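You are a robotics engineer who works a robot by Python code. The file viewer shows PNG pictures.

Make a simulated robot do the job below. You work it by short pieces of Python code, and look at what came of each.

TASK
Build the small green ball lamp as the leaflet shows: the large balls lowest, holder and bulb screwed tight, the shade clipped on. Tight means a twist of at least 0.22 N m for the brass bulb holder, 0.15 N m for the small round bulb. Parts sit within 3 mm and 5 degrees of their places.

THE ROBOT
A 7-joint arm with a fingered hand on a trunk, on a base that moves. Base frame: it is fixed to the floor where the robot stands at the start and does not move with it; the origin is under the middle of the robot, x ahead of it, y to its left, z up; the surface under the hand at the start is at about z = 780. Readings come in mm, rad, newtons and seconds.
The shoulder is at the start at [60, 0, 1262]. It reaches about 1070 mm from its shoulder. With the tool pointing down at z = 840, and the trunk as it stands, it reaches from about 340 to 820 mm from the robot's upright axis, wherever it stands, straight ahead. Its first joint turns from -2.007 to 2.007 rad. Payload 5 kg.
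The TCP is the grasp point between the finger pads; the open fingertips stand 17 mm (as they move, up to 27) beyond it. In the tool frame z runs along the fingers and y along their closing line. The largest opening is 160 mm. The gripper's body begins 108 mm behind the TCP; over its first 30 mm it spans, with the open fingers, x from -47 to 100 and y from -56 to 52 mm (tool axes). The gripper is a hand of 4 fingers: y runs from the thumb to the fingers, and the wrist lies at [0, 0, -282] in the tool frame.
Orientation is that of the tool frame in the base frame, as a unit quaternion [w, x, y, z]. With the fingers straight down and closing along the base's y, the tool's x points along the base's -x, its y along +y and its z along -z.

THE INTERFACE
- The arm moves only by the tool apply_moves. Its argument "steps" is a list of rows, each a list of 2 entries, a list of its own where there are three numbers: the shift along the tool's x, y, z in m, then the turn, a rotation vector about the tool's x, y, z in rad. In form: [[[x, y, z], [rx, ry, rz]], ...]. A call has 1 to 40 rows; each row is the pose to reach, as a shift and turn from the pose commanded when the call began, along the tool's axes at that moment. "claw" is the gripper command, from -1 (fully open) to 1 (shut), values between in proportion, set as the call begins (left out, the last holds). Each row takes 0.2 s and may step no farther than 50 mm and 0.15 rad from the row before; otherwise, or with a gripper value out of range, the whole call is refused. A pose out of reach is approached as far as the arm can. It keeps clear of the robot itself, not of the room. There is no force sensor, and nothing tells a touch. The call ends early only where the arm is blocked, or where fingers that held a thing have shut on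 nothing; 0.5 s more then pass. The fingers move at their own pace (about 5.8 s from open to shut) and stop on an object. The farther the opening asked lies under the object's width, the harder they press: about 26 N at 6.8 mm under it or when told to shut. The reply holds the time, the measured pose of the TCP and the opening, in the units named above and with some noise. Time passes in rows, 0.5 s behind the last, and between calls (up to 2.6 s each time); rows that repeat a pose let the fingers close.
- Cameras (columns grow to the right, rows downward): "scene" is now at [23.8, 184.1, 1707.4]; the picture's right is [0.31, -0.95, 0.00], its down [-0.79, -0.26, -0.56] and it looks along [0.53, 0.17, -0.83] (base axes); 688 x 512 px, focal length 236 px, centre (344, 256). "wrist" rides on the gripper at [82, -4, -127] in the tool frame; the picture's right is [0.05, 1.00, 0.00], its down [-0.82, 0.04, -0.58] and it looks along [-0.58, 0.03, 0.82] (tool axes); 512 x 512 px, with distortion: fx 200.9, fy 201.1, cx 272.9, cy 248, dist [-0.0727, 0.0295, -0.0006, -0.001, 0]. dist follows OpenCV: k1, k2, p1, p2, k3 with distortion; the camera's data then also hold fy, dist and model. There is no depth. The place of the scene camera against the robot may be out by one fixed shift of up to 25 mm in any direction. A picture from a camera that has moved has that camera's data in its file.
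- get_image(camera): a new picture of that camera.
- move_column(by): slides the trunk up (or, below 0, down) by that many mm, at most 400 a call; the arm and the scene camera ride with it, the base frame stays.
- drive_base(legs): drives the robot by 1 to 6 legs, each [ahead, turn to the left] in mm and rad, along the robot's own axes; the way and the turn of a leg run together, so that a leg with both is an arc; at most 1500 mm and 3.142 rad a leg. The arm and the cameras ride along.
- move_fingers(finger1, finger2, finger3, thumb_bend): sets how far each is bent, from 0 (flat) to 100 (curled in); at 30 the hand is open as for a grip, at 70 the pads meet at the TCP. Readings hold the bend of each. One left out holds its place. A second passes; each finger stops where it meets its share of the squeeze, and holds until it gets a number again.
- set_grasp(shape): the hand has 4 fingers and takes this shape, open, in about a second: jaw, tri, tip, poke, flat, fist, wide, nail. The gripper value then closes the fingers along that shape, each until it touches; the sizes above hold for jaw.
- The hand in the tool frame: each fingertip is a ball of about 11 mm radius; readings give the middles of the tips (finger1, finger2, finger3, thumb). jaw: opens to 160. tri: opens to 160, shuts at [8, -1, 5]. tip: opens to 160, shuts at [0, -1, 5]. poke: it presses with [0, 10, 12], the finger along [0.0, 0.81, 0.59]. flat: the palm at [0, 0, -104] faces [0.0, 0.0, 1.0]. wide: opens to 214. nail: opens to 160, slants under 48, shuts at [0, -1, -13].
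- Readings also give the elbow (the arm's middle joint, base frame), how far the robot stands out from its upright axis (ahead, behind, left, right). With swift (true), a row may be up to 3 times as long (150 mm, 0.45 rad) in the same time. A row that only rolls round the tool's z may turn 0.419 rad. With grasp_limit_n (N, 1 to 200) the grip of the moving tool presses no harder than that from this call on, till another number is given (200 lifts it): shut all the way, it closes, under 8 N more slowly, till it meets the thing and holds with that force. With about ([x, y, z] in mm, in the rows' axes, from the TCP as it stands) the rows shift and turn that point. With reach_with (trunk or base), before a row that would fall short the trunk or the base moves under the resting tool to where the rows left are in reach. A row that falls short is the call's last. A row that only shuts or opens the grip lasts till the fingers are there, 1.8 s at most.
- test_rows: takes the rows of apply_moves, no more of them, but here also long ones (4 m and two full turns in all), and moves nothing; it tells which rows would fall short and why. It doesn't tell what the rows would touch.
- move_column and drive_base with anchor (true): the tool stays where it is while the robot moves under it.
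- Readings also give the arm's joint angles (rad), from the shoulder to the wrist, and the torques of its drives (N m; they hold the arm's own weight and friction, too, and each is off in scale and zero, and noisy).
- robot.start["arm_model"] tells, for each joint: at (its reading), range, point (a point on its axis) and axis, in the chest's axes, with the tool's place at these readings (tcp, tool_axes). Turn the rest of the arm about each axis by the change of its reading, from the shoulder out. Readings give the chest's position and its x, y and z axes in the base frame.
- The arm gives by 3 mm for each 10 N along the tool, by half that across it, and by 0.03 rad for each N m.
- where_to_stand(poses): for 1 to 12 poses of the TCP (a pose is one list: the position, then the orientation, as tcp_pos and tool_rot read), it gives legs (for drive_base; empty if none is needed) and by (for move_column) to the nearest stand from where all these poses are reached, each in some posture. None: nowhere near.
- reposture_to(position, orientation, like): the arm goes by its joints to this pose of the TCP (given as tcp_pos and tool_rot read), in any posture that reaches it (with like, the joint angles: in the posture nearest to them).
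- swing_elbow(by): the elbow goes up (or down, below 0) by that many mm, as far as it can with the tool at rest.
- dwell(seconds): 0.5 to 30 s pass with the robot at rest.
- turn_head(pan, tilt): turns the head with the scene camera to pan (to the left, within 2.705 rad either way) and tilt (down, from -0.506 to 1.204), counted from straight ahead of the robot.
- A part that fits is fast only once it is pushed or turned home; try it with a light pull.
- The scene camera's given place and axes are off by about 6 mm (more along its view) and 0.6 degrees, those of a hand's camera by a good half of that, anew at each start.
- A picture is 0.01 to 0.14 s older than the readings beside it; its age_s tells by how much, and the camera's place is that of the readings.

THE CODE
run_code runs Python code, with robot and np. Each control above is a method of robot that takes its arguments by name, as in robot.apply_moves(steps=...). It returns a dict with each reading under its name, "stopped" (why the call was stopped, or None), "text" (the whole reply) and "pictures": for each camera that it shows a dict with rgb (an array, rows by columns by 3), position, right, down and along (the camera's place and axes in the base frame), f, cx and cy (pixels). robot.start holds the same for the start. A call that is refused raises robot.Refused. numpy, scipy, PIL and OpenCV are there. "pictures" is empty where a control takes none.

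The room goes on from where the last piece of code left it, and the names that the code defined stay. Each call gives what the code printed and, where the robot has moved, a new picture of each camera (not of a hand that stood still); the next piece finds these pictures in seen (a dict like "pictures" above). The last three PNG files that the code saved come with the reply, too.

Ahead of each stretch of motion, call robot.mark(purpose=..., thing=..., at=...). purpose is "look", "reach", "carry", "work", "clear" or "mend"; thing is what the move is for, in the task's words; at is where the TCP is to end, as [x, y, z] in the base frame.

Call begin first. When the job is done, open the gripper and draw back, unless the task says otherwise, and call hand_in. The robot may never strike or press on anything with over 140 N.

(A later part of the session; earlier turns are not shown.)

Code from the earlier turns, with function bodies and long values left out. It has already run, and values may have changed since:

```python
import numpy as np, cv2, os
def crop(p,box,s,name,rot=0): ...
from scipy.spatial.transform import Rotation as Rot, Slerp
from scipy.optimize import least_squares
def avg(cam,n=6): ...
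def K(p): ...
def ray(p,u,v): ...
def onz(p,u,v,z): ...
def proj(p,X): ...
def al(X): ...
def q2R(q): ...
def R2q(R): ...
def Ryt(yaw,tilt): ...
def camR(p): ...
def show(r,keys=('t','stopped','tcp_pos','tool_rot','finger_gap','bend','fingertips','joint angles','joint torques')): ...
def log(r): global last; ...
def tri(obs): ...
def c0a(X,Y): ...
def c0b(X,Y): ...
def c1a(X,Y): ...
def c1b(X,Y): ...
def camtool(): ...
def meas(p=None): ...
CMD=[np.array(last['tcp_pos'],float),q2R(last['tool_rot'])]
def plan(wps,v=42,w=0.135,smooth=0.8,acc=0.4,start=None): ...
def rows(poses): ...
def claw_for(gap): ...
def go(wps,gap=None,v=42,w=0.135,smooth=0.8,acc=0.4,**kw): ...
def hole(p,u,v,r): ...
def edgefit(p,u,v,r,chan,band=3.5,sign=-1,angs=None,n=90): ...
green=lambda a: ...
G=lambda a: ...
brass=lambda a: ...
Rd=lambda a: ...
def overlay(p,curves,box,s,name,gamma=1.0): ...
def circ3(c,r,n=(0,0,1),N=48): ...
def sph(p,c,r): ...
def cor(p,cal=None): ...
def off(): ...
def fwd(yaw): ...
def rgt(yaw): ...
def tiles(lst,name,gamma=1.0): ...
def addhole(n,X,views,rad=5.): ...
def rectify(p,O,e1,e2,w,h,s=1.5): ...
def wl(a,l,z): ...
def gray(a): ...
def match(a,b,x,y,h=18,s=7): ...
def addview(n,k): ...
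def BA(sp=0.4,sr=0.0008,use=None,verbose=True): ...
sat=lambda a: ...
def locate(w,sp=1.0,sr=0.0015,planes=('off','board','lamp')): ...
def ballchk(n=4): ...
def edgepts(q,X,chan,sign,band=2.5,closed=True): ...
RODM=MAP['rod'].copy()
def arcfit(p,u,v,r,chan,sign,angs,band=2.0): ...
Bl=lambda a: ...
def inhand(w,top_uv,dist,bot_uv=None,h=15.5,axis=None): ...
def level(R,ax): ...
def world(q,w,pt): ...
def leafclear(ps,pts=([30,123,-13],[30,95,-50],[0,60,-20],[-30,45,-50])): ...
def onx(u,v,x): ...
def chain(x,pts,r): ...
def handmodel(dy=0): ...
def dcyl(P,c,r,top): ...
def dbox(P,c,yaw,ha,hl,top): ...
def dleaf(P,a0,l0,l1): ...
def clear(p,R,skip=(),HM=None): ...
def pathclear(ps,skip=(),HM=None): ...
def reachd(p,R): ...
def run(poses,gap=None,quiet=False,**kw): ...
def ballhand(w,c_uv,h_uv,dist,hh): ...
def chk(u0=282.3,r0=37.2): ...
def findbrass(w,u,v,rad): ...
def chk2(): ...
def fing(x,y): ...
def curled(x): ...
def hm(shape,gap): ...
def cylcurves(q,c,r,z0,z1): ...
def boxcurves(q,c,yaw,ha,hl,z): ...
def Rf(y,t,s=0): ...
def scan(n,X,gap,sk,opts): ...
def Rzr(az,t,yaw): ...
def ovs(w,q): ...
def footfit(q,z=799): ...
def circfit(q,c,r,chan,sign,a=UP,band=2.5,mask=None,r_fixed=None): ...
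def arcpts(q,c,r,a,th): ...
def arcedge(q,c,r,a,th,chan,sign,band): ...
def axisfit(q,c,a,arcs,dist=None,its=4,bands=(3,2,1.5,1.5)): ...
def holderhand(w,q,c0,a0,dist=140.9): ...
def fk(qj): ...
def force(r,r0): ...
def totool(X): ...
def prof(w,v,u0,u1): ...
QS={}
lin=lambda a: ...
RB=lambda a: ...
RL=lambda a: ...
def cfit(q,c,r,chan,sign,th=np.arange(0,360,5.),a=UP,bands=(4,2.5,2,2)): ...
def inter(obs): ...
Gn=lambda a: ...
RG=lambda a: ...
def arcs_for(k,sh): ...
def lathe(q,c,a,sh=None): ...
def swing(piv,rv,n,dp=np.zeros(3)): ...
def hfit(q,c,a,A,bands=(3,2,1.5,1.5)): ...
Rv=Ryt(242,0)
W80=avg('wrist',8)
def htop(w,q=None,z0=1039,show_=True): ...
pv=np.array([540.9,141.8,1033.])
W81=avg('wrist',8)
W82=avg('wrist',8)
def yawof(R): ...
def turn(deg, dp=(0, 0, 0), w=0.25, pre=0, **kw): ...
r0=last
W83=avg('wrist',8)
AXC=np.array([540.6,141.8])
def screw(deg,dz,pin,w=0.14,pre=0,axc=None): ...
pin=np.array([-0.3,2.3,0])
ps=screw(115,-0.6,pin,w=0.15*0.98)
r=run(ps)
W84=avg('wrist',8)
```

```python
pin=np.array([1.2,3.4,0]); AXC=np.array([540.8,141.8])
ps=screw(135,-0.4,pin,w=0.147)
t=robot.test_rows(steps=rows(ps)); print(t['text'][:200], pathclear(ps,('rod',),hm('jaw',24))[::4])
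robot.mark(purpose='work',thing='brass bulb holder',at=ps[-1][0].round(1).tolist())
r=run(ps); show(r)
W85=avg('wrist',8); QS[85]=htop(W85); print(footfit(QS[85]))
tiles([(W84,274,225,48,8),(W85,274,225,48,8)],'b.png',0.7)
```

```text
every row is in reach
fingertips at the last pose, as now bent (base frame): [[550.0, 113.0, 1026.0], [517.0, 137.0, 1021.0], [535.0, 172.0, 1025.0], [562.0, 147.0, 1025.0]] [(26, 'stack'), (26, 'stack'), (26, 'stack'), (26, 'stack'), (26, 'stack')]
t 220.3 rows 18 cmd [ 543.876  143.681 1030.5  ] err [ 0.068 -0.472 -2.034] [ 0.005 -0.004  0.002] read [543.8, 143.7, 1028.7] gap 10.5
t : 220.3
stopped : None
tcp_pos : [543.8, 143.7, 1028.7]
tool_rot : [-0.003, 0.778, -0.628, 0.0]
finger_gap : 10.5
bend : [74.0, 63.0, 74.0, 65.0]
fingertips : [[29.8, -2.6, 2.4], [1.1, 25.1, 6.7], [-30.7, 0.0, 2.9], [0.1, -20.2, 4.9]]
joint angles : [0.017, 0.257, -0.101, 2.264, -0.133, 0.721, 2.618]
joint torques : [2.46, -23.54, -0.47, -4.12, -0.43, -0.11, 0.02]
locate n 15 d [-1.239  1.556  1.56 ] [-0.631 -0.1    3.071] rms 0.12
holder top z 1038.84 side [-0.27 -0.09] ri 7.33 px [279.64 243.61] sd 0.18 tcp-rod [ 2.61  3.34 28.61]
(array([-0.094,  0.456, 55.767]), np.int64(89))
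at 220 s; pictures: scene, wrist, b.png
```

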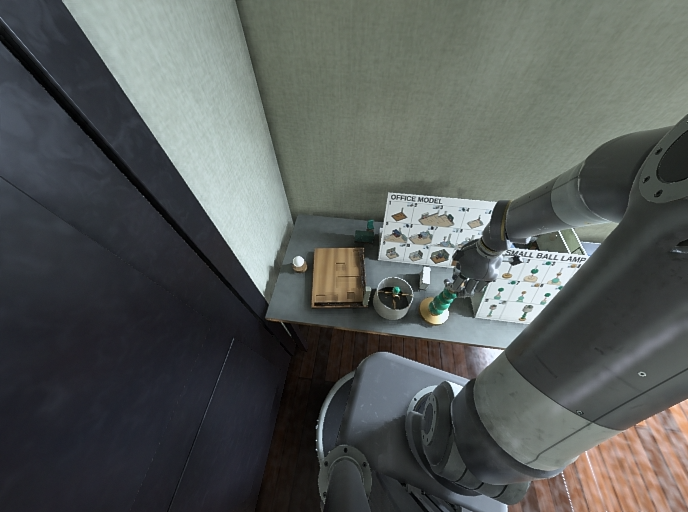

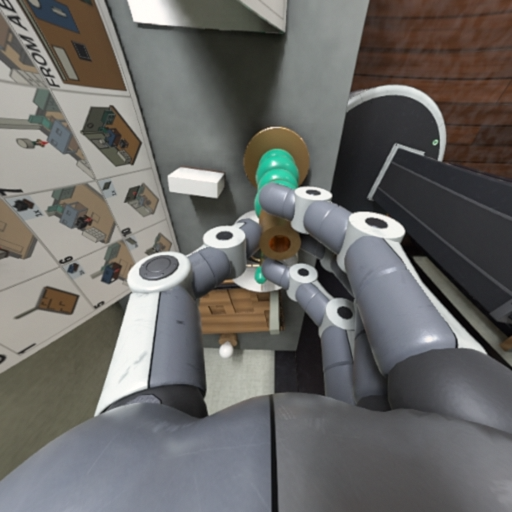

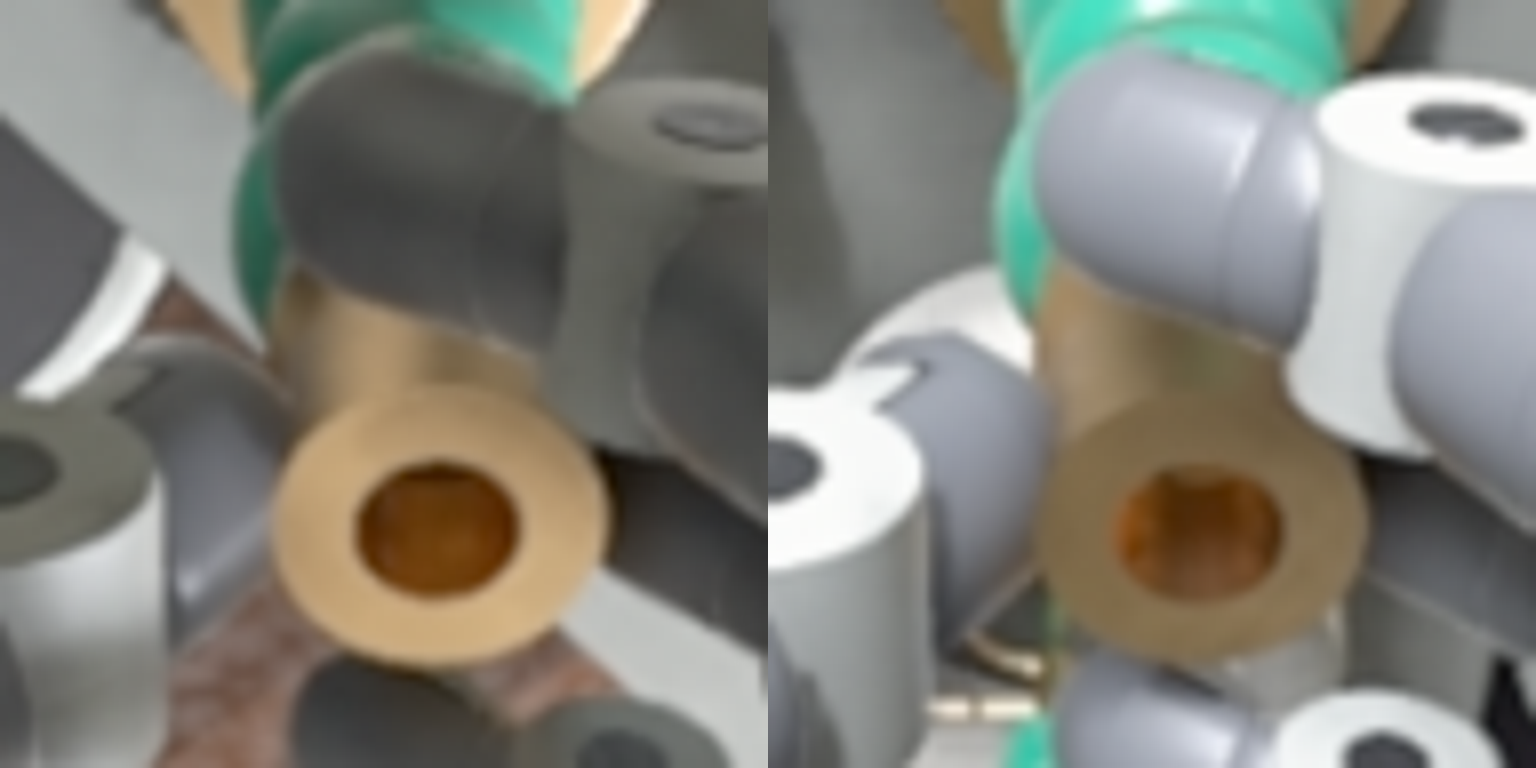

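```python
def unwind(deg,pc,w=0.36):
    ps=[(CMD[0].copy(),CMD[1])]; R1=CMD[1]@Rot.from_rotvec([0,0,-0.12]).as_matrix(); ps.append((pc,R1))
    tot=np.radians(deg)-0.12; n=1
    while True:
        sp=np.minimum(1,np.minimum(np.arange(2,n+2),np.arange(n,0,-1))/3)
        if sp.sum()*w>=tot: break
        n+=1
    return ps+[(pc,R1@Rot.from_rotvec([0,0,-tot*t]).as_matrix()) for t in np.cumsum(sp)/sp.sum()]
pc=np.array([540.6,141.2,1031.5]); ps=unwind(335,pc)
t=robot.test_rows(steps=rows(ps)); print(t['text'][:300])
if 'every row is in reach' in t['text']:
    robot.mark(purpose='reach',thing='brass bulb holder',at=pc.tolist())
    r=run(ps,gap=42); show(r)
    W86=avg('wrist',8); QS[86]=htop(W86); print(footfit(QS[86]))
    tiles([(W80,274,225,48,8),(W86,274,225,48,8)],'b.png',0.7)
```

```text
would fall short: row 12, 13 (row 12: the arm would meet the robot's body; short by 0.0 mm and 0.367 rad; another posture of the arm reaches the last pose; with reach_with the robot looks for a place from which the rows are in reach)
fingertips at the last pose, as now bent (base frame): [[534.0, 11
at 220 s; pictures: scene, wrist
```

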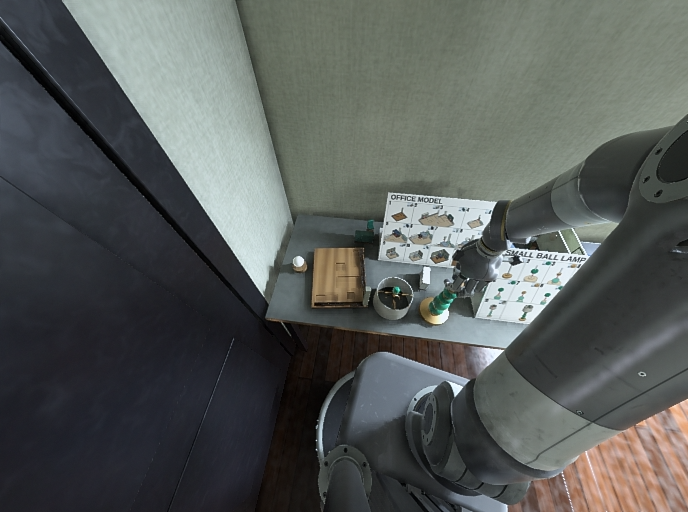

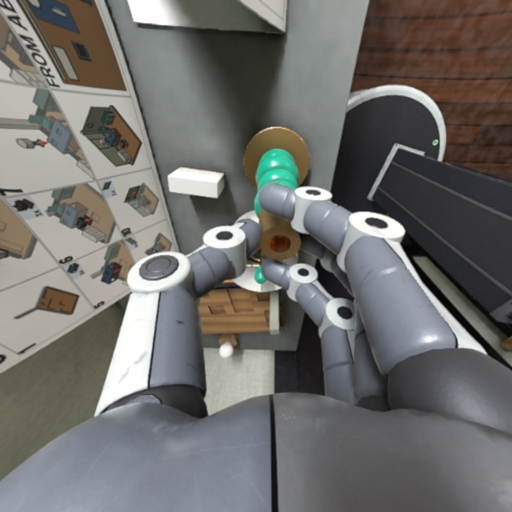

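```python
print(last['text'])
for deg,w in ((335,0.41),(310,0.41),(310,0.3),(310,0.2),(300,0.148),(200,0.41),(180,0.3)):
    ps=unwind(deg,pc,w)
    t=robot.test_rows(steps=rows(ps)); print(deg,w,len(ps),t['text'].split('\n')[0][:200])
```

```text
t: 220.3
tcp_pos: [543.8, 143.7, 1028.7]
tool_rot: [-0.003, 0.778, -0.628, 0.0]
finger_gap: 10.5
shape: jaw
bend: [74.0, 63.0, 74.0, 65.0]
fingertips: [[29.8, -2.6, 2.4], [1.1, 25.1, 6.7], [-30.7, 0.0, 2.9], [0.1, -20.2, 4.9]]
joint angles: [0.017, 0.257, -0.101, 2.264, -0.133, 0.721, 2.618]
joint torques: [2.46, -23.54, -0.47, -4.12, -0.43, -0.11, 0.02]
elbow: [283.4, 170.3, 1606.5]
joints allow a turn about the tool's z of: [2.443, -6.283]
trunk travel left (down, up): [-852.0, 138.0]
robot x, y, heading: [83.4, 167.8, 0.031]
stands out: [534.0, 302.0, 345.0, 345.0]
chest position: [86.8, 170.3, 1243.0]
chest axes: [[0.9995, 0.0322, -0.0001], [-0.0322, 0.9995, -0.0003], [0.0001, 0.0003, 1.0]]
head pan, tilt: [0.318, 0.981]
335 0.41 18 would fall short: row 11, 12 (row 11: the arm would meet the robot's body; short by 1.0 mm and 0.297 rad; another posture of the arm reaches the last pose; with reach_with the robot looks for a place 
310 0.41 17 would fall short: row 11, 12 (row 11: the arm would meet the robot's body; short by 0.0 mm and 0.332 rad; another posture of the arm reaches the last pose; with reach_with the robot looks for a place 
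310 0.3 21 would fall short: row 13, 14 (row 13: the arm would meet the robot's body; short by 1.0 mm and 0.489 rad; another posture of the arm reaches the last pose; with reach_with the robot looks for a place 
310 0.2 30 would fall short: row 18, 19, 20, 21 (row 18: the arm would meet the robot's body; short by 0.0 mm and 0.593 rad; another posture of the arm reaches the last pose; with reach_with the robot looks for 
300 0.148 38 would fall short: row 23, 24, 25, 26, 27 (row 23: the arm would meet the robot's body; short by 1.0 mm and 0.646 rad; another posture of the arm reaches the last pose; with reach_with the robot looks 
200 0.41 12 would fall short: row 11, 12 (row 11: the arm would meet the robot's body; short by 1.0 mm and 0.454 rad; another posture of the arm reaches the last pose; with reach_with the robot looks for a place 
180 0.3 14 every row is in reach
at 220 s; pictures: scene, wrist
```

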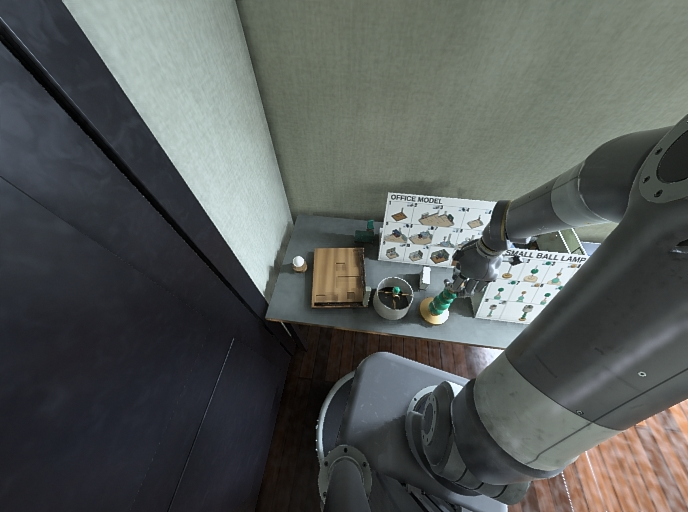

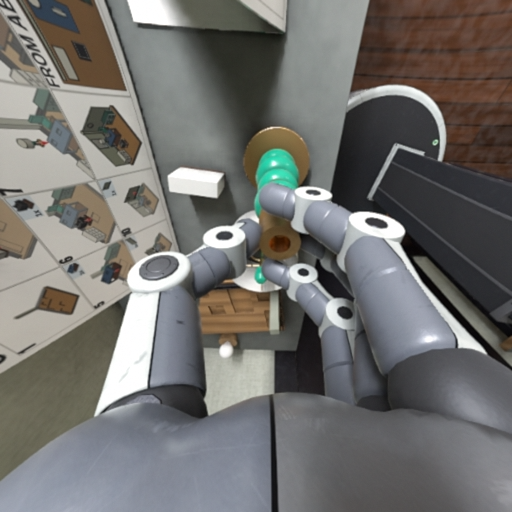

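```python
for dp in ((0,0,0),(0,0,8),(0,0,-5),(4,0,0),(-4,0,0),(0,4,0),(0,-4,0),(30,0,0),(0,0,-30)):
    ps=unwind(335,pc+dp,0.36)
    t=robot.test_rows(steps=rows(ps)); print(dp,len(ps),t['text'].split('\n')[0][:130])
print(robot.test_rows(steps=[[[0,0,0],[0,0,-2.9]],[[0,0,0],[0,0,-5.8]]])['text'])
print(robot.test_rows(steps=[[[0,0,0],[0,0,-0.36*i]] for i in range(1,17)])['text'])
print(np.round([x[1] for x in rows(unwind(335,pc,0.36))],2))
```

```text
(0, 0, 0) 20 would fall short: row 12, 13 (row 12: the arm would meet the robot's body; short by 0.0 mm and 0.367 rad; another posture of the a
(0, 0, 8) 20 would fall short: row 12, 13 (row 12: the arm would meet the robot's body; short by 0.0 mm and 0.314 rad; another posture of the a
(0, 0, -5) 20 would fall short: row 12, 13 (row 12: the arm would meet the robot's body; short by 0.0 mm and 0.419 rad; another posture of the a
(4, 0, 0) 20 would fall short: row 12, 13 (row 12: the arm would meet the robot's body; short by 0.0 mm and 0.384 rad; another posture of the a
(-4, 0, 0) 20 would fall short: row 12, 13 (row 12: the arm would meet the robot's body; short by 0.0 mm and 0.367 rad; another posture of the a
(0, 4, 0) 20 would fall short: row 12, 13 (row 12: the arm would meet the robot's body; short by 0.0 mm and 0.384 rad; another posture of the a
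(0, -4, 0) 20 would fall short: row 12, 13 (row 12: the arm would meet the robot's body; short by 0.0 mm and 0.367 rad; another posture of the a
(30, 0, 0) 20 would fall short: row 12, 13 (row 12: the arm would meet the robot's body; short by 0.0 mm and 0.384 rad; another posture of the a
(0, 0, -30) 20 would fall short: row 12, 13, 14 (row 12: the arm would meet the robot's body; short by 0.0 mm and 0.576 rad; another posture of t
every row is in reach
fingertips at the last pose, as now bent (base frame): [[536.0, 113.0, 1025.0], [518.0, 149.0, 1022.0], [551.0, 171.0, 1025.0], [562.0, 137.0, 1024.0]]
every row is in reach
fingertips at the last pose, as now bent (base frame): [[535.0, 113.0, 1025.0], [519.0, 150.0, 1022.0], [552.0, 171.0, 1025.0], [562.0, 136.0, 1024.0]]
[[ 0.    0.    0.  ]
 [ 0.    0.   -0.12]
 [ 0.    0.   -0.35]
 [ 0.    0.   -0.69]
 [ 0.    0.   -1.04]
 [ 0.    0.   -1.38]
 [-0.   -0.   -1.72]
 [-0.   -0.   -2.07]
 [-0.   -0.   -2.41]
 [-0.   -0.   -2.75]
 [-0.   -0.   -3.1 ]
 [ 0.    0.    2.84]
 [ 0.    0.    2.5 ]
 [ 0.    0.    2.15]
 [ 0.    0.    1.81]
 [ 0.    0.    1.47]
 [ 0.    0.    1.12]
 [ 0.    0.    0.78]
 [ 0.    0.    0.55]
 [ 0.    0.    0.44]]
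at 220 s; pictures: scene, wrist
```

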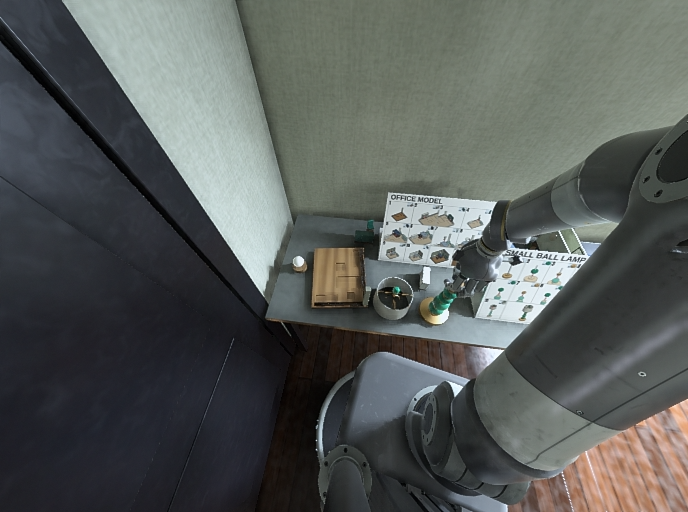

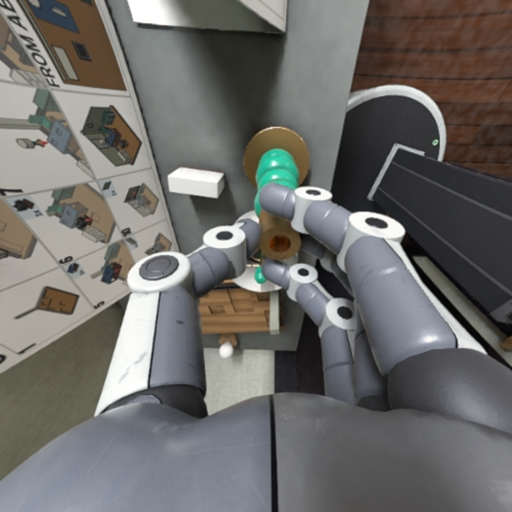

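```python
def rows(poses):
    p0,R0=CMD; out=[]; prev=np.zeros(3)
    for p,R in poses:
        v=Rot.from_matrix(R0.T@R).as_rotvec(); n=np.linalg.norm(v)
        if n>1e-6: v=min([v/n*(n+2*np.pi*k) for k in (-1,0,1)],key=lambda x:np.linalg.norm(x-prev))
        prev=v; out.append([np.round(R0.T@(p-p0)/1000,7).tolist(),np.round(v,7).tolist()])
    return out
ps=unwind(335,pc)
t=robot.test_rows(steps=rows(ps)); print(t['text'][:300])
if 'every row is in reach' in t['text']:
    robot.mark(purpose='reach',thing='brass bulb holder',at=pc.tolist())
    r=run(ps,gap=42); show(r)
    W86=avg('wrist',8); QS[86]=htop(W86); print(footfit(QS[86]))
    tiles([(W80,274,225,48,8),(W86,274,225,48,8)],'b.png',0.7)
```

```text
every row is in reach
fingertips at the last pose, as now bent (base frame): [[534.0, 110.0, 1026.0], [515.0, 146.0, 1023.0], [546.0, 169.0, 1026.0], [559.0, 136.0, 1025.0]]
t 225.6 rows 20 cmd [ 540.6  141.2 1031.5] err [-1.799 -2.048 -2.877] [0.002 0.    0.005] read [539.6, 140.2, 1028.4] gap 42.1
t : 225.6
stopped : None
tcp_pos : [539.6, 140.2, 1028.4]
tool_rot : [0.001, -0.625, 0.781, 0.001]
finger_gap : 42.1
bend : [60.0, 59.0, 60.0, 59.0]
fingertips : [[29.0, 31.5, 5.2], [0.3, 32.2, 6.1], [-30.4, 30.9, 6.0], [-0.3, -34.4, 4.2]]
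joint angles : [1.044, 0.442, 1.04, 2.272, -0.808, 0.841, -2.693]
joint torques : [1.93, -19.49, 7.43, -4.86, -0.07, -0.12, 0.1]
locate n 21 d [-0.105  2.096  1.055] [ 0.439 -2.031 -1.443] rms 0.19
holder top z 1038.36 side [-0.1   0.02] ri 7.28 px [273.45 246.53] sd 0.11 tcp-rod [-0.79  0.   28.38]
(array([ 0.45 ,  0.962, 55.885]), np.int64(92))
at 226 s; pictures: scene, wrist, b.png
```

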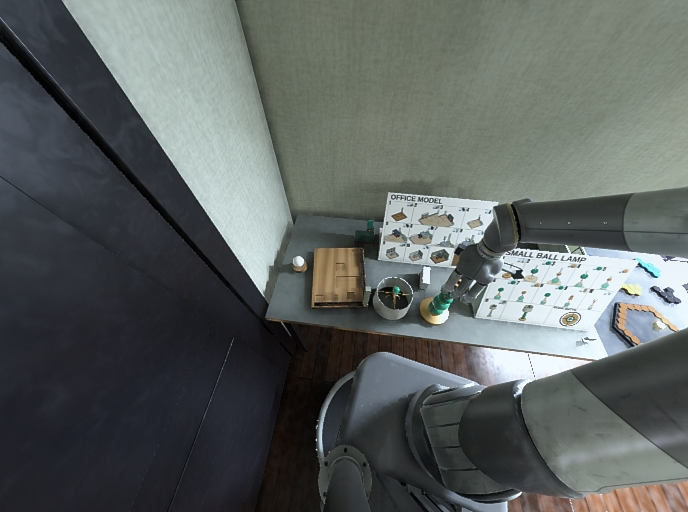

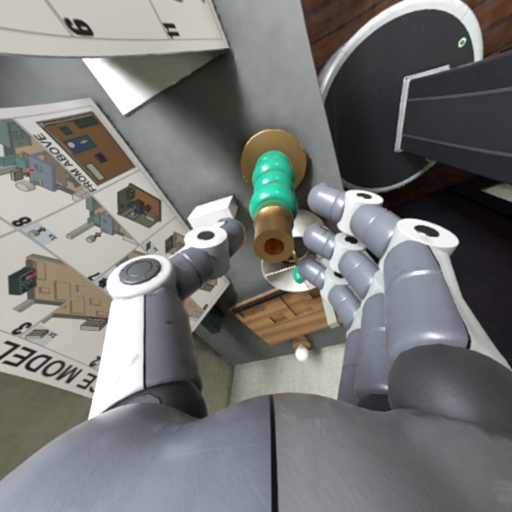

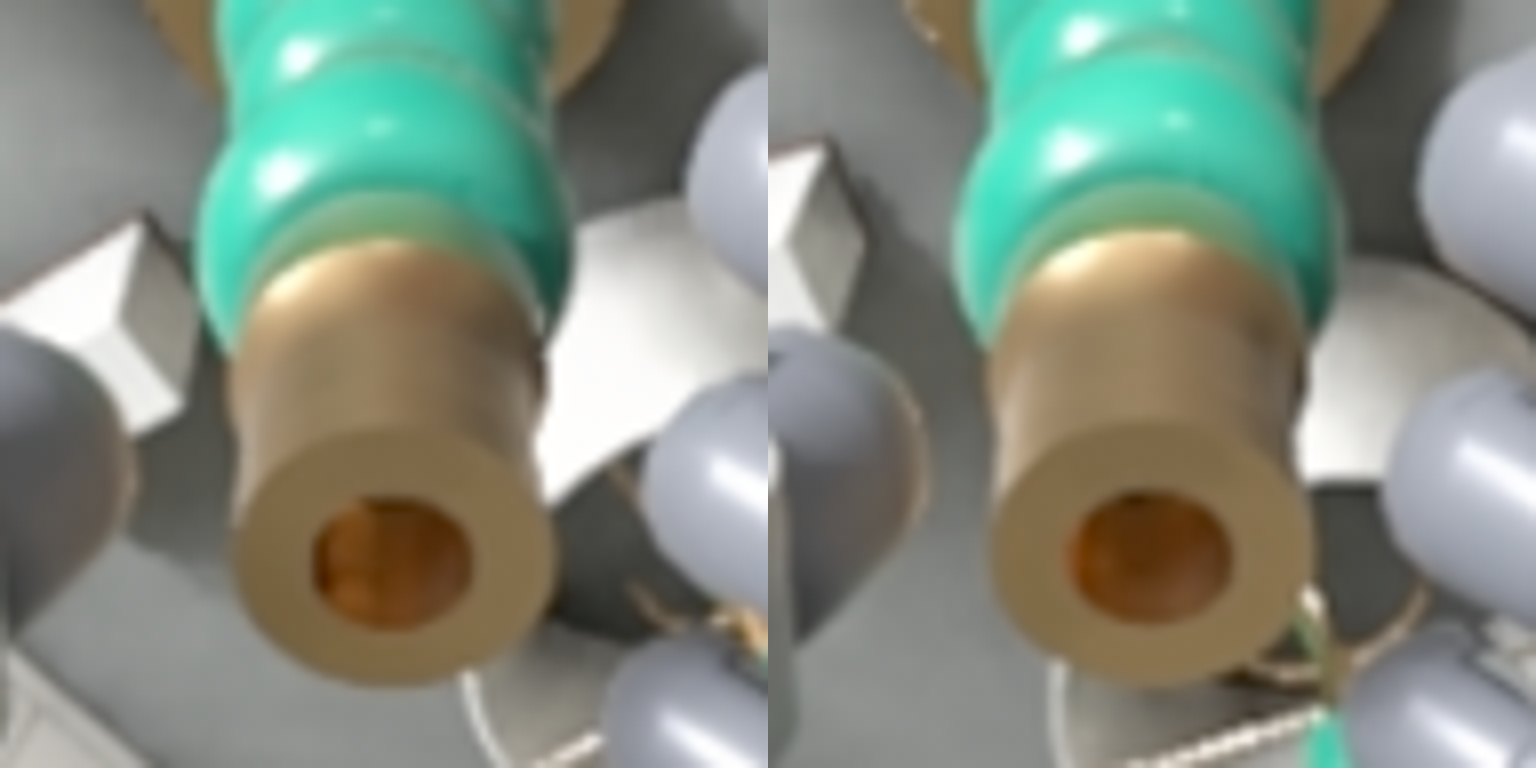

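```python
pin=np.array([0.3,2.8,0]); AXC=np.array([541.0,141.6])
robot.mark(purpose='work',thing='brass bulb holder',at=[541,141.6,1030])
WS=[]
for i,deg in enumerate((110,110,112)):
    ps=screw(deg,-0.4,pin,w=0.147,pre=1 if i==0 else 0)
    r=run(ps,**(dict(claw=1.0,grasp_limit_n=18) if i==0 else {})); show(r,('fingertips','joint angles','joint torques'))
    w=avg('wrist',6); WS.append(w); q=htop(w); print(footfit(q))
    if r['joint torques'][6]>0.22 or r['stopped']: break
tiles([(w,274,225,44,6) for w in WS],'b.png',0.7)
```

```text
t 231.2 rows 16 cmd [ 539.727  139.088 1031.1  ] err [-3.811  0.649 -2.733] [ 0.006 -0.001  0.   ] read [537.3, 140.3, 1028.0] gap 10.0
fingertips : [[30.0, -3.7, 2.8], [0.2, 26.5, 6.6], [-30.2, -2.4, 3.0], [0.4, -19.2, 3.3]]
joint angles : [0.698, 0.297, 0.628, 2.281, -0.476, 0.74, -1.014]
joint torques : [2.96, -23.49, 2.43, -5.95, -0.71, -0.83, 0.05]
locate n 22 d [ 2.155 -1.614 -0.213] [-1.053  0.304  0.569] rms 0.08
holder top z 1038.3 side [0.12 0.25] ri 7.17 px [280.19 247.45] sd 0.07 tcp-rod [-1.81 -3.25 26.81]
(array([ 1.495, -0.275, 55.669]), np.int64(89))
t 234.7 rows 15 cmd [ 539.075  143.656 1030.7  ] err [-0.571  0.834 -2.841] [ 0.001 -0.003  0.002] read [539.3, 144.4, 1028.6] gap 7.9
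fingertips : [[30.5, -4.4, 3.0], [0.2, 26.5, 6.6], [-30.0, -3.0, 2.3], [-0.4, -19.9, 3.5]]
joint angles : [0.349, 0.253, 0.262, 2.278, -0.293, 0.716, 0.766]
joint torques : [4.26, -24.15, 0.31, -3.6, -0.61, 0.77, 0.07]
locate: few points 1
holder top z 1035.6 side [ 0.14 -0.15] ri 7.13 px [279.38 246.77] sd 0.08 tcp-rod [-1.36  3.21 26.5 ]
(array([ 0.946,  0.926, 55.711]), np.int64(90))
t 238.0 rows 15 cmd [ 543.627  142.614 1030.3  ] err [ 0.728 -2.244 -2.517] [-0.002 -0.005 -0.005] read [544.8, 139.7, 1028.3] gap 7.7
fingertips : [[30.1, -4.9, 2.6], [0.0, 25.1, 7.5], [-30.0, -3.0, 2.3], [0.0, -21.8, 4.0]]
joint angles : [0.031, 0.258, -0.087, 2.265, -0.148, 0.714, 2.587]
joint torques : [-0.22, -25.43, 2.4, -4.19, 0.44, 0.48, 0.12]
locate n 17 d [-1.608  1.041  1.804] [-0.945 -0.676  3.367] rms 0.11
holder top z 1037.44 side [-0.23 -0.08] ri 7.27 px [278.3  246.79] sd 0.08 tcp-rod [ 2.71 -0.07 28.14]
(array([-0.131,  0.092, 55.728]), np.int64(88))
at 238 s; pictures: scene, wrist, b.png
```

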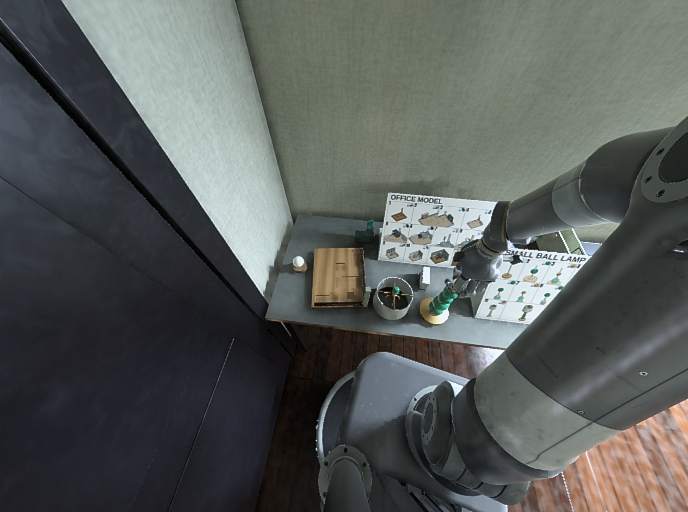

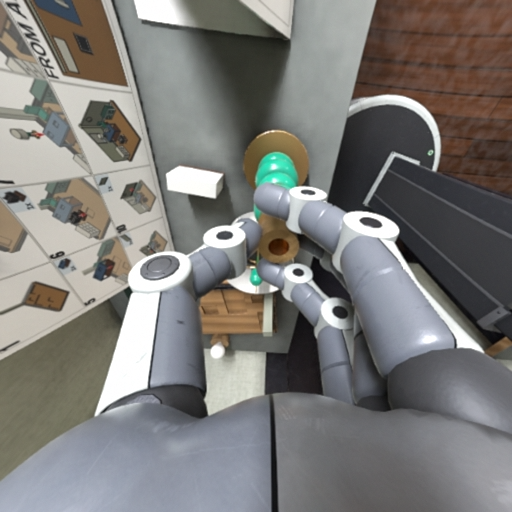

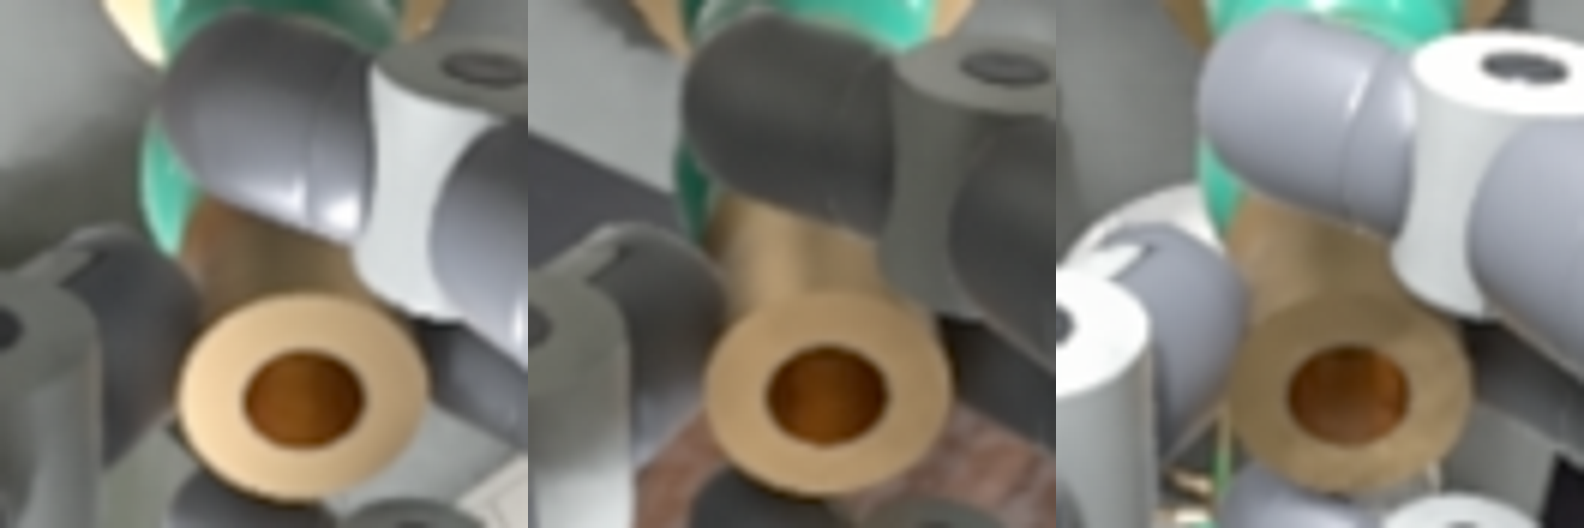

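```python
pc=np.array([541.2,141.2,1030.8]); ps=unwind(332,pc)
robot.mark(purpose='reach',thing='brass bulb holder',at=pc.tolist())
r=run(ps,gap=42); show(r,('fingertips','joint angles','joint torques'))
W87=avg('wrist',8); QS[87]=htop(W87); print(footfit(QS[87]))
tiles([(W80,274,215,32,8),(W86,274,215,32,8),(W87,274,215,32,8)],'b.png',0.7)
```

```text
t 243.3 rows 20 cmd [ 541.2  141.2 1030.8] err [-1.983 -1.424 -3.03 ] [ 0.001 -0.001  0.002] read [540.1, 140.6, 1027.3] gap 42.7
fingertips : [[29.6, 31.0, 5.5], [0.3, 32.5, 6.0], [-30.2, 32.0, 5.7], [-0.8, -34.2, 3.5]]
joint angles : [1.028, 0.442, 1.026, 2.271, -0.806, 0.836, -2.688]
joint torques : [2.24, -20.02, 7.09, -4.83, -0.1, 0.08, 0.01]
locate n 27 d [0.765 2.586 1.684] [-2.337  0.135 -2.019] rms 0.25
holder top z 1038.32 side [ 0.06 -0.01] ri 7.25 px [274.53 245.78] sd 0.08 tcp-rod [ 0.27  0.76 27.9 ]
(array([ 0.437,  1.163, 56.012]), np.int64(93))
at 243 s; pictures: scene, wrist, b.png
```

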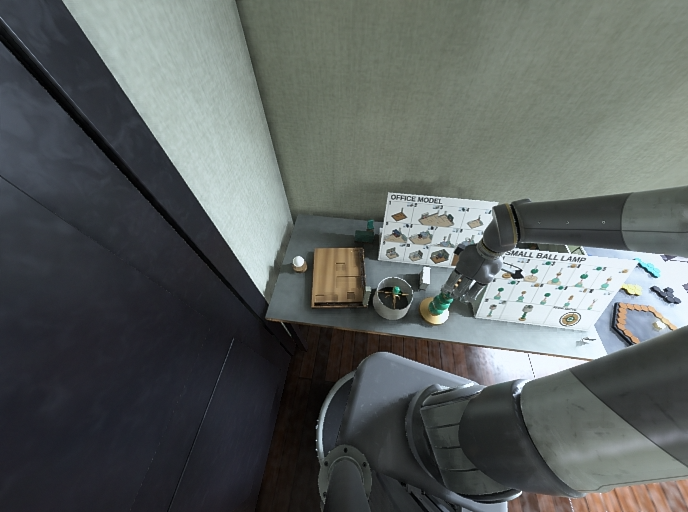

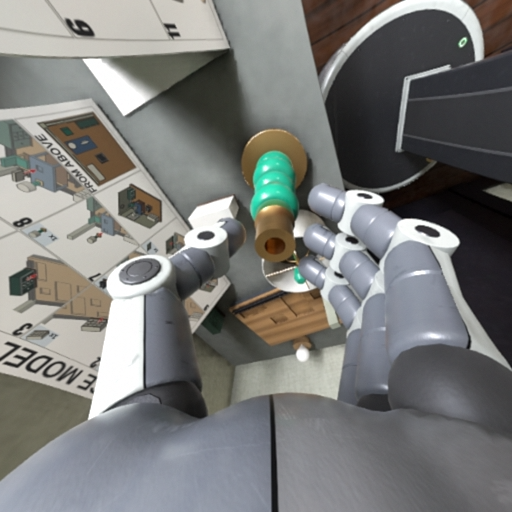

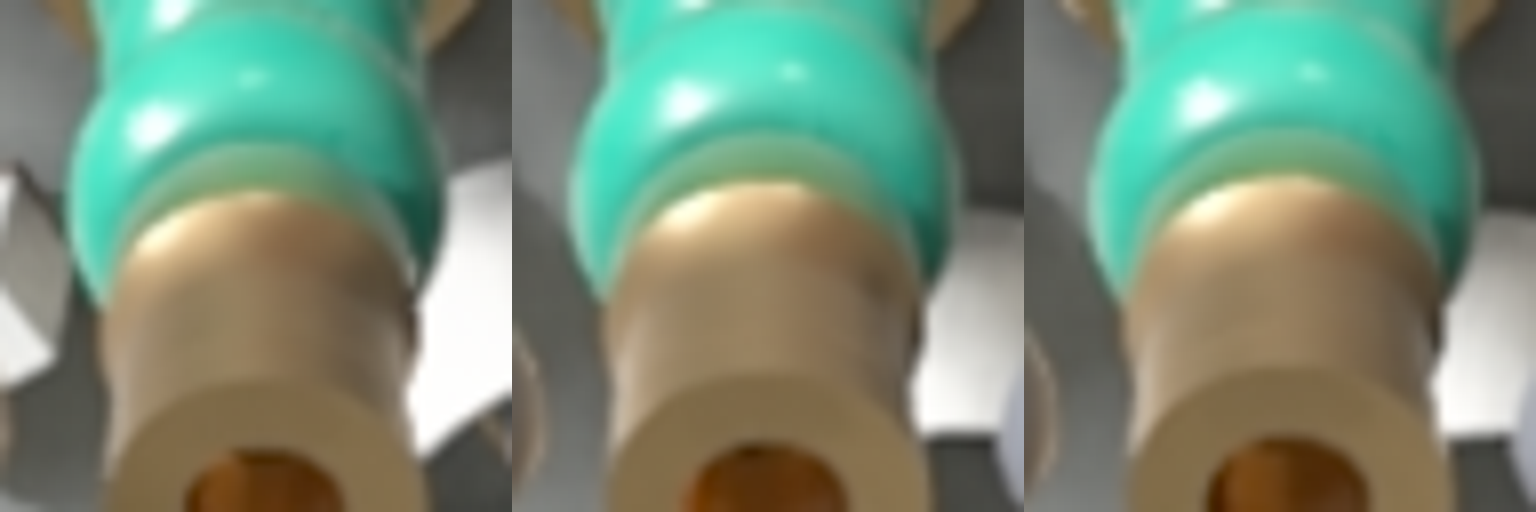

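```python
def relh(k,w=None,q=None):
    q=q or QS[k]; cb=np.array([540.2,140.6,974.]); u,v=proj(q,cb)[0]; D=np.linalg.norm(cb-q['position'])
    x,sd,pts=edgefit(q,u,v,22.6*201/D*1.02,green,2.5,-1,angs=np.r_[150:215:2.,-35:30:2.])
    dd=np.array([ray(q,*p) for p in pts]); s=least_squares(lambda y:np.arccos(dd@ray(q,y[0],y[1]))*D-y[2],[x[0],x[1],23],loss='soft_l1',f_scale=0.3)
    # front rim of the top ball (a pale line) and of the next ball
    a=np.asarray(q['rgb'],float); uu=int(round(s.x[0])); col=(a[:,uu-2:uu+3,0]-a[:,uu-2:uu+3,1]).mean(1)
    def pk(v0,v1):
        i=v0+np.argmax(col[v0:v1]); return i+0.5*(col[i-1]-col[i+1])/(col[i-1]-2*col[i]+col[i+1])
    v1=pk(179,190)
    ci,ri,sd=cfit(q,np.r_[RODM[:2],1038.5],7.1,Bl,1,bands=(3,2,2,2))
    C=q['position']; h=(RODM[:2]-C[:2]); h/=np.linalg.norm(h)
    ang=lambda d:np.arctan2(d[:2]@h,-d[2])
    a1=ang(ray(q,s.x[0],v1)); dz=C[2]-974; rho1=dz*np.tan(a1)+22.3/np.cos(a1); rho2=dz*np.tan(ang(ray(q,*s.x[:2])))
    at=ang(ci-C); print(k,'ball',s.x.round(2),'front',round(v1,2),'rho',round(rho1,2),round(rho2,2),'top z',round(C[2]-rho1/np.tan(at),2),round(C[2]-rho2/np.tan(at),2))
for k in (80,86,87): relh(k)
```

```text
80 ball [273.48 209.21  22.69] front 182.72 rho 81.3 84.25 top z 1042.88 1038.72
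86 ball [272.87 208.71  22.72] front 181.75 rho 80.01 83.04 top z 1041.94 1037.66
87 ball [273.87 208.53  22.71] front 181.98 rho 79.39 81.94 top z 1040.84 1037.18
at 243 s; pictures: none, as the robot has not moved
```

```python
pin=np.array([0.3,3.0,0]); AXC=np.array([541.2,141.4])
robot.mark(purpose='work',thing='brass bulb holder',at=[541,141.6,1030])
WS=[]
for i,deg in enumerate((110,110,112)):
    ps=screw(deg,-0.3,pin,w=0.147,pre=1 if i==0 else 0)
    r=run(ps,**(dict(claw=1.0,grasp_limit_n=18) if i==0 else {})); show(r,('fingertips','joint angles','joint torques'))
    w=avg('wrist',6); WS.append(w); q=htop(w); print(footfit(q))
    if r['joint torques'][6]>0.2 or r['stopped']: break
tiles([(w,274,225,44,6) for w in WS],'b.png',0.7)
```

```text
t 248.5 rows 16 cmd [ 539.818  138.721 1030.5  ] err [-2.617 -1.209 -3.004] [0.006 0.003 0.001] read [537.5, 138.8, 1027.5] gap 11.5
fingertips : [[30.1, -0.1, 2.9], [0.6, 26.3, 6.9], [-29.1, -0.6, 1.9], [-0.7, -19.3, 3.1]]
joint angles : [0.691, 0.302, 0.62, 2.276, -0.475, 0.744, -1.019]
joint torques : [2.14, -24.87, 2.95, -6.77, -0.64, -1.49, 0.18]
locate n 22 d [ 1.731 -0.487  0.224] [ 0.711  0.422 -0.012] rms 0.15
holder top z 1037.76 side [0.   0.01] ri 7.09 px [280.41 246.02] sd 0.07 tcp-rod [-0.98 -4.17 26.3 ]
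(array([ 1.566, -0.536, 55.547]), np.int64(90))
t 251.8 rows 15 cmd [ 539.155  143.615 1030.2  ] err [ 1.824  0.149 -2.062] [-0.002 -0.002  0.004] read [540.5, 144.5, 1028.0] gap 10.6
fingertips : [[30.1, -0.1, 2.9], [-0.6, 24.9, 8.0], [-29.1, -0.6, 1.9], [-0.3, -21.4, 4.1]]
joint angles : [0.346, 0.258, 0.262, 2.274, -0.304, 0.719, 0.773]
joint torques : [3.49, -25.11, 0.01, -4.66, -0.82, 0.52, 0.14]
locate: few points 0
holder top z 1038.3 side [-0.01  0.01] ri 8.44 px [276.12 250.42] sd 1.11 tcp-rod [ 1.12  2.48 26.78]
(array([ 3.016,  0.389, 55.824]), np.int64(90))
t 255.1 rows 15 cmd [ 544.02   142.466 1029.9  ] err [ 0.338 -2.779 -2.038] [ 0.002 -0.004 -0.002] read [543.7, 141.8, 1026.9] gap 10.5
fingertips : [[30.1, -0.1, 2.9], [-0.6, 24.9, 8.0], [-29.1, -0.6, 1.9], [-0.3, -21.4, 4.1]]
joint angles : [0.035, 0.26, -0.086, 2.264, -0.143, 0.714, 2.578]
joint torques : [0.01, -26.19, 2.25, -4.82, 0.36, 0.63, 0.1]
locate n 14 d [-1.219  1.74   1.209] [-0.712 -0.741  3.144] rms 0.1
holder top z 1035.48 side [0.01 0.  ] ri 7.19 px [278.48 245.78] sd 0.08 tcp-rod [ 3.13 -0.02 27.64]
(array([ 0.05 , -0.059, 55.82 ]), np.int64(89))
at 255 s; pictures: scene, wrist, b.png
```

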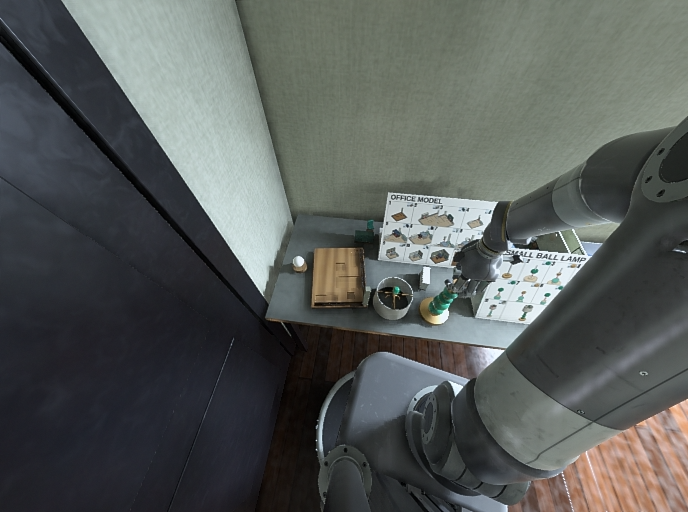

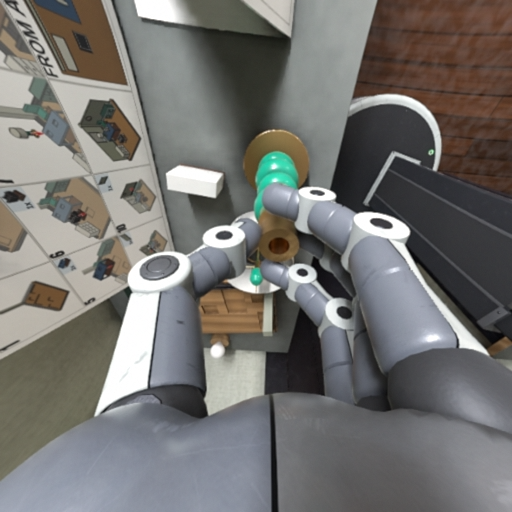

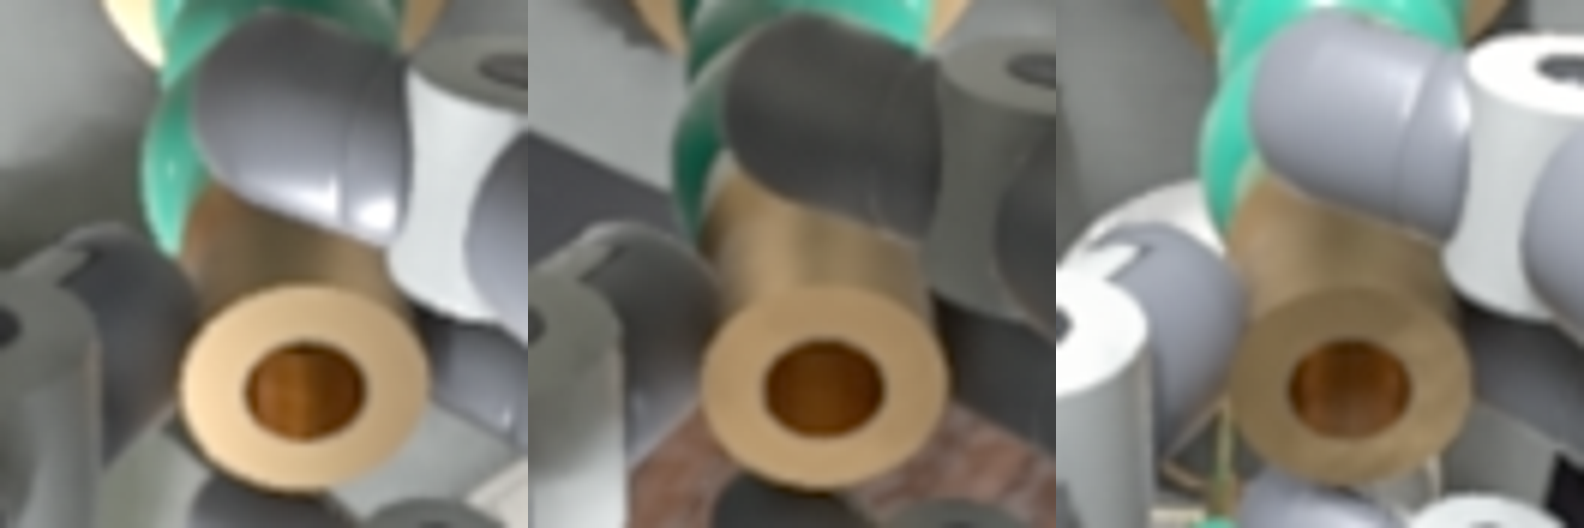

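```python
pc=np.array([541.2,141.2,1029.8]); ps=unwind(332,pc)
robot.mark(purpose='reach',thing='brass bulb holder',at=pc.tolist())
r=run(ps,gap=42); show(r,('fingertips','joint angles','joint torques'))
W88=avg('wrist',8); QS[88]=htop(W88); print(footfit(QS[88]))
for k in (80,86,87,88): relh(k)
tiles([(W86,274,215,32,8),(W87,274,215,32,8),(W88,274,215,32,8)],'b.png',0.7)
tiles([(W86,274,160,36,7),(W87,274,160,36,7),(W88,274,160,36,7)],'a.png',0.9)
```

```text
t 260.3 rows 20 cmd [ 541.2  141.2 1029.8] err [-0.949 -2.908 -2.244] [0.002 0.003 0.009] read [540.9, 139.0, 1026.7] gap 41.9
fingertips : [[29.5, 31.0, 6.0], [0.2, 32.2, 7.0], [-29.8, 30.8, 5.6], [-0.3, -33.7, 4.0]]
joint angles : [1.026, 0.445, 1.025, 2.269, -0.808, 0.84, -2.695]
joint torques : [1.31, -20.23, 7.35, -4.39, -0.06, 0.06, 0.08]
locate n 23 d [-0.719  3.607  0.256] [-1.098 -2.61  -2.211] rms 0.44
holder top z 1036.05 side [ 0.23 -0.04] ri 7.12 px [274.25 245.56] sd 0.09 tcp-rod [ 0.18  0.45 26.4 ]
(array([ 0.986,  0.93 , 55.721]), np.int64(91))
80 ball [273.48 209.21  22.69] front 182.72 rho 81.3 84.25 top z 1042.88 1038.72
86 ball [272.87 208.71  22.72] front 181.75 rho 80.01 83.04 top z 1041.94 1037.66
87 ball [273.87 208.53  22.71] front 181.98 rho 79.39 81.94 top z 1040.84 1037.18
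88 ball [273.51 209.17  22.73] front 182.17 rho 79.42 82.25 top z 1039.33 1035.27
at 260 s; pictures: scene, wrist, b.png, a.png
```

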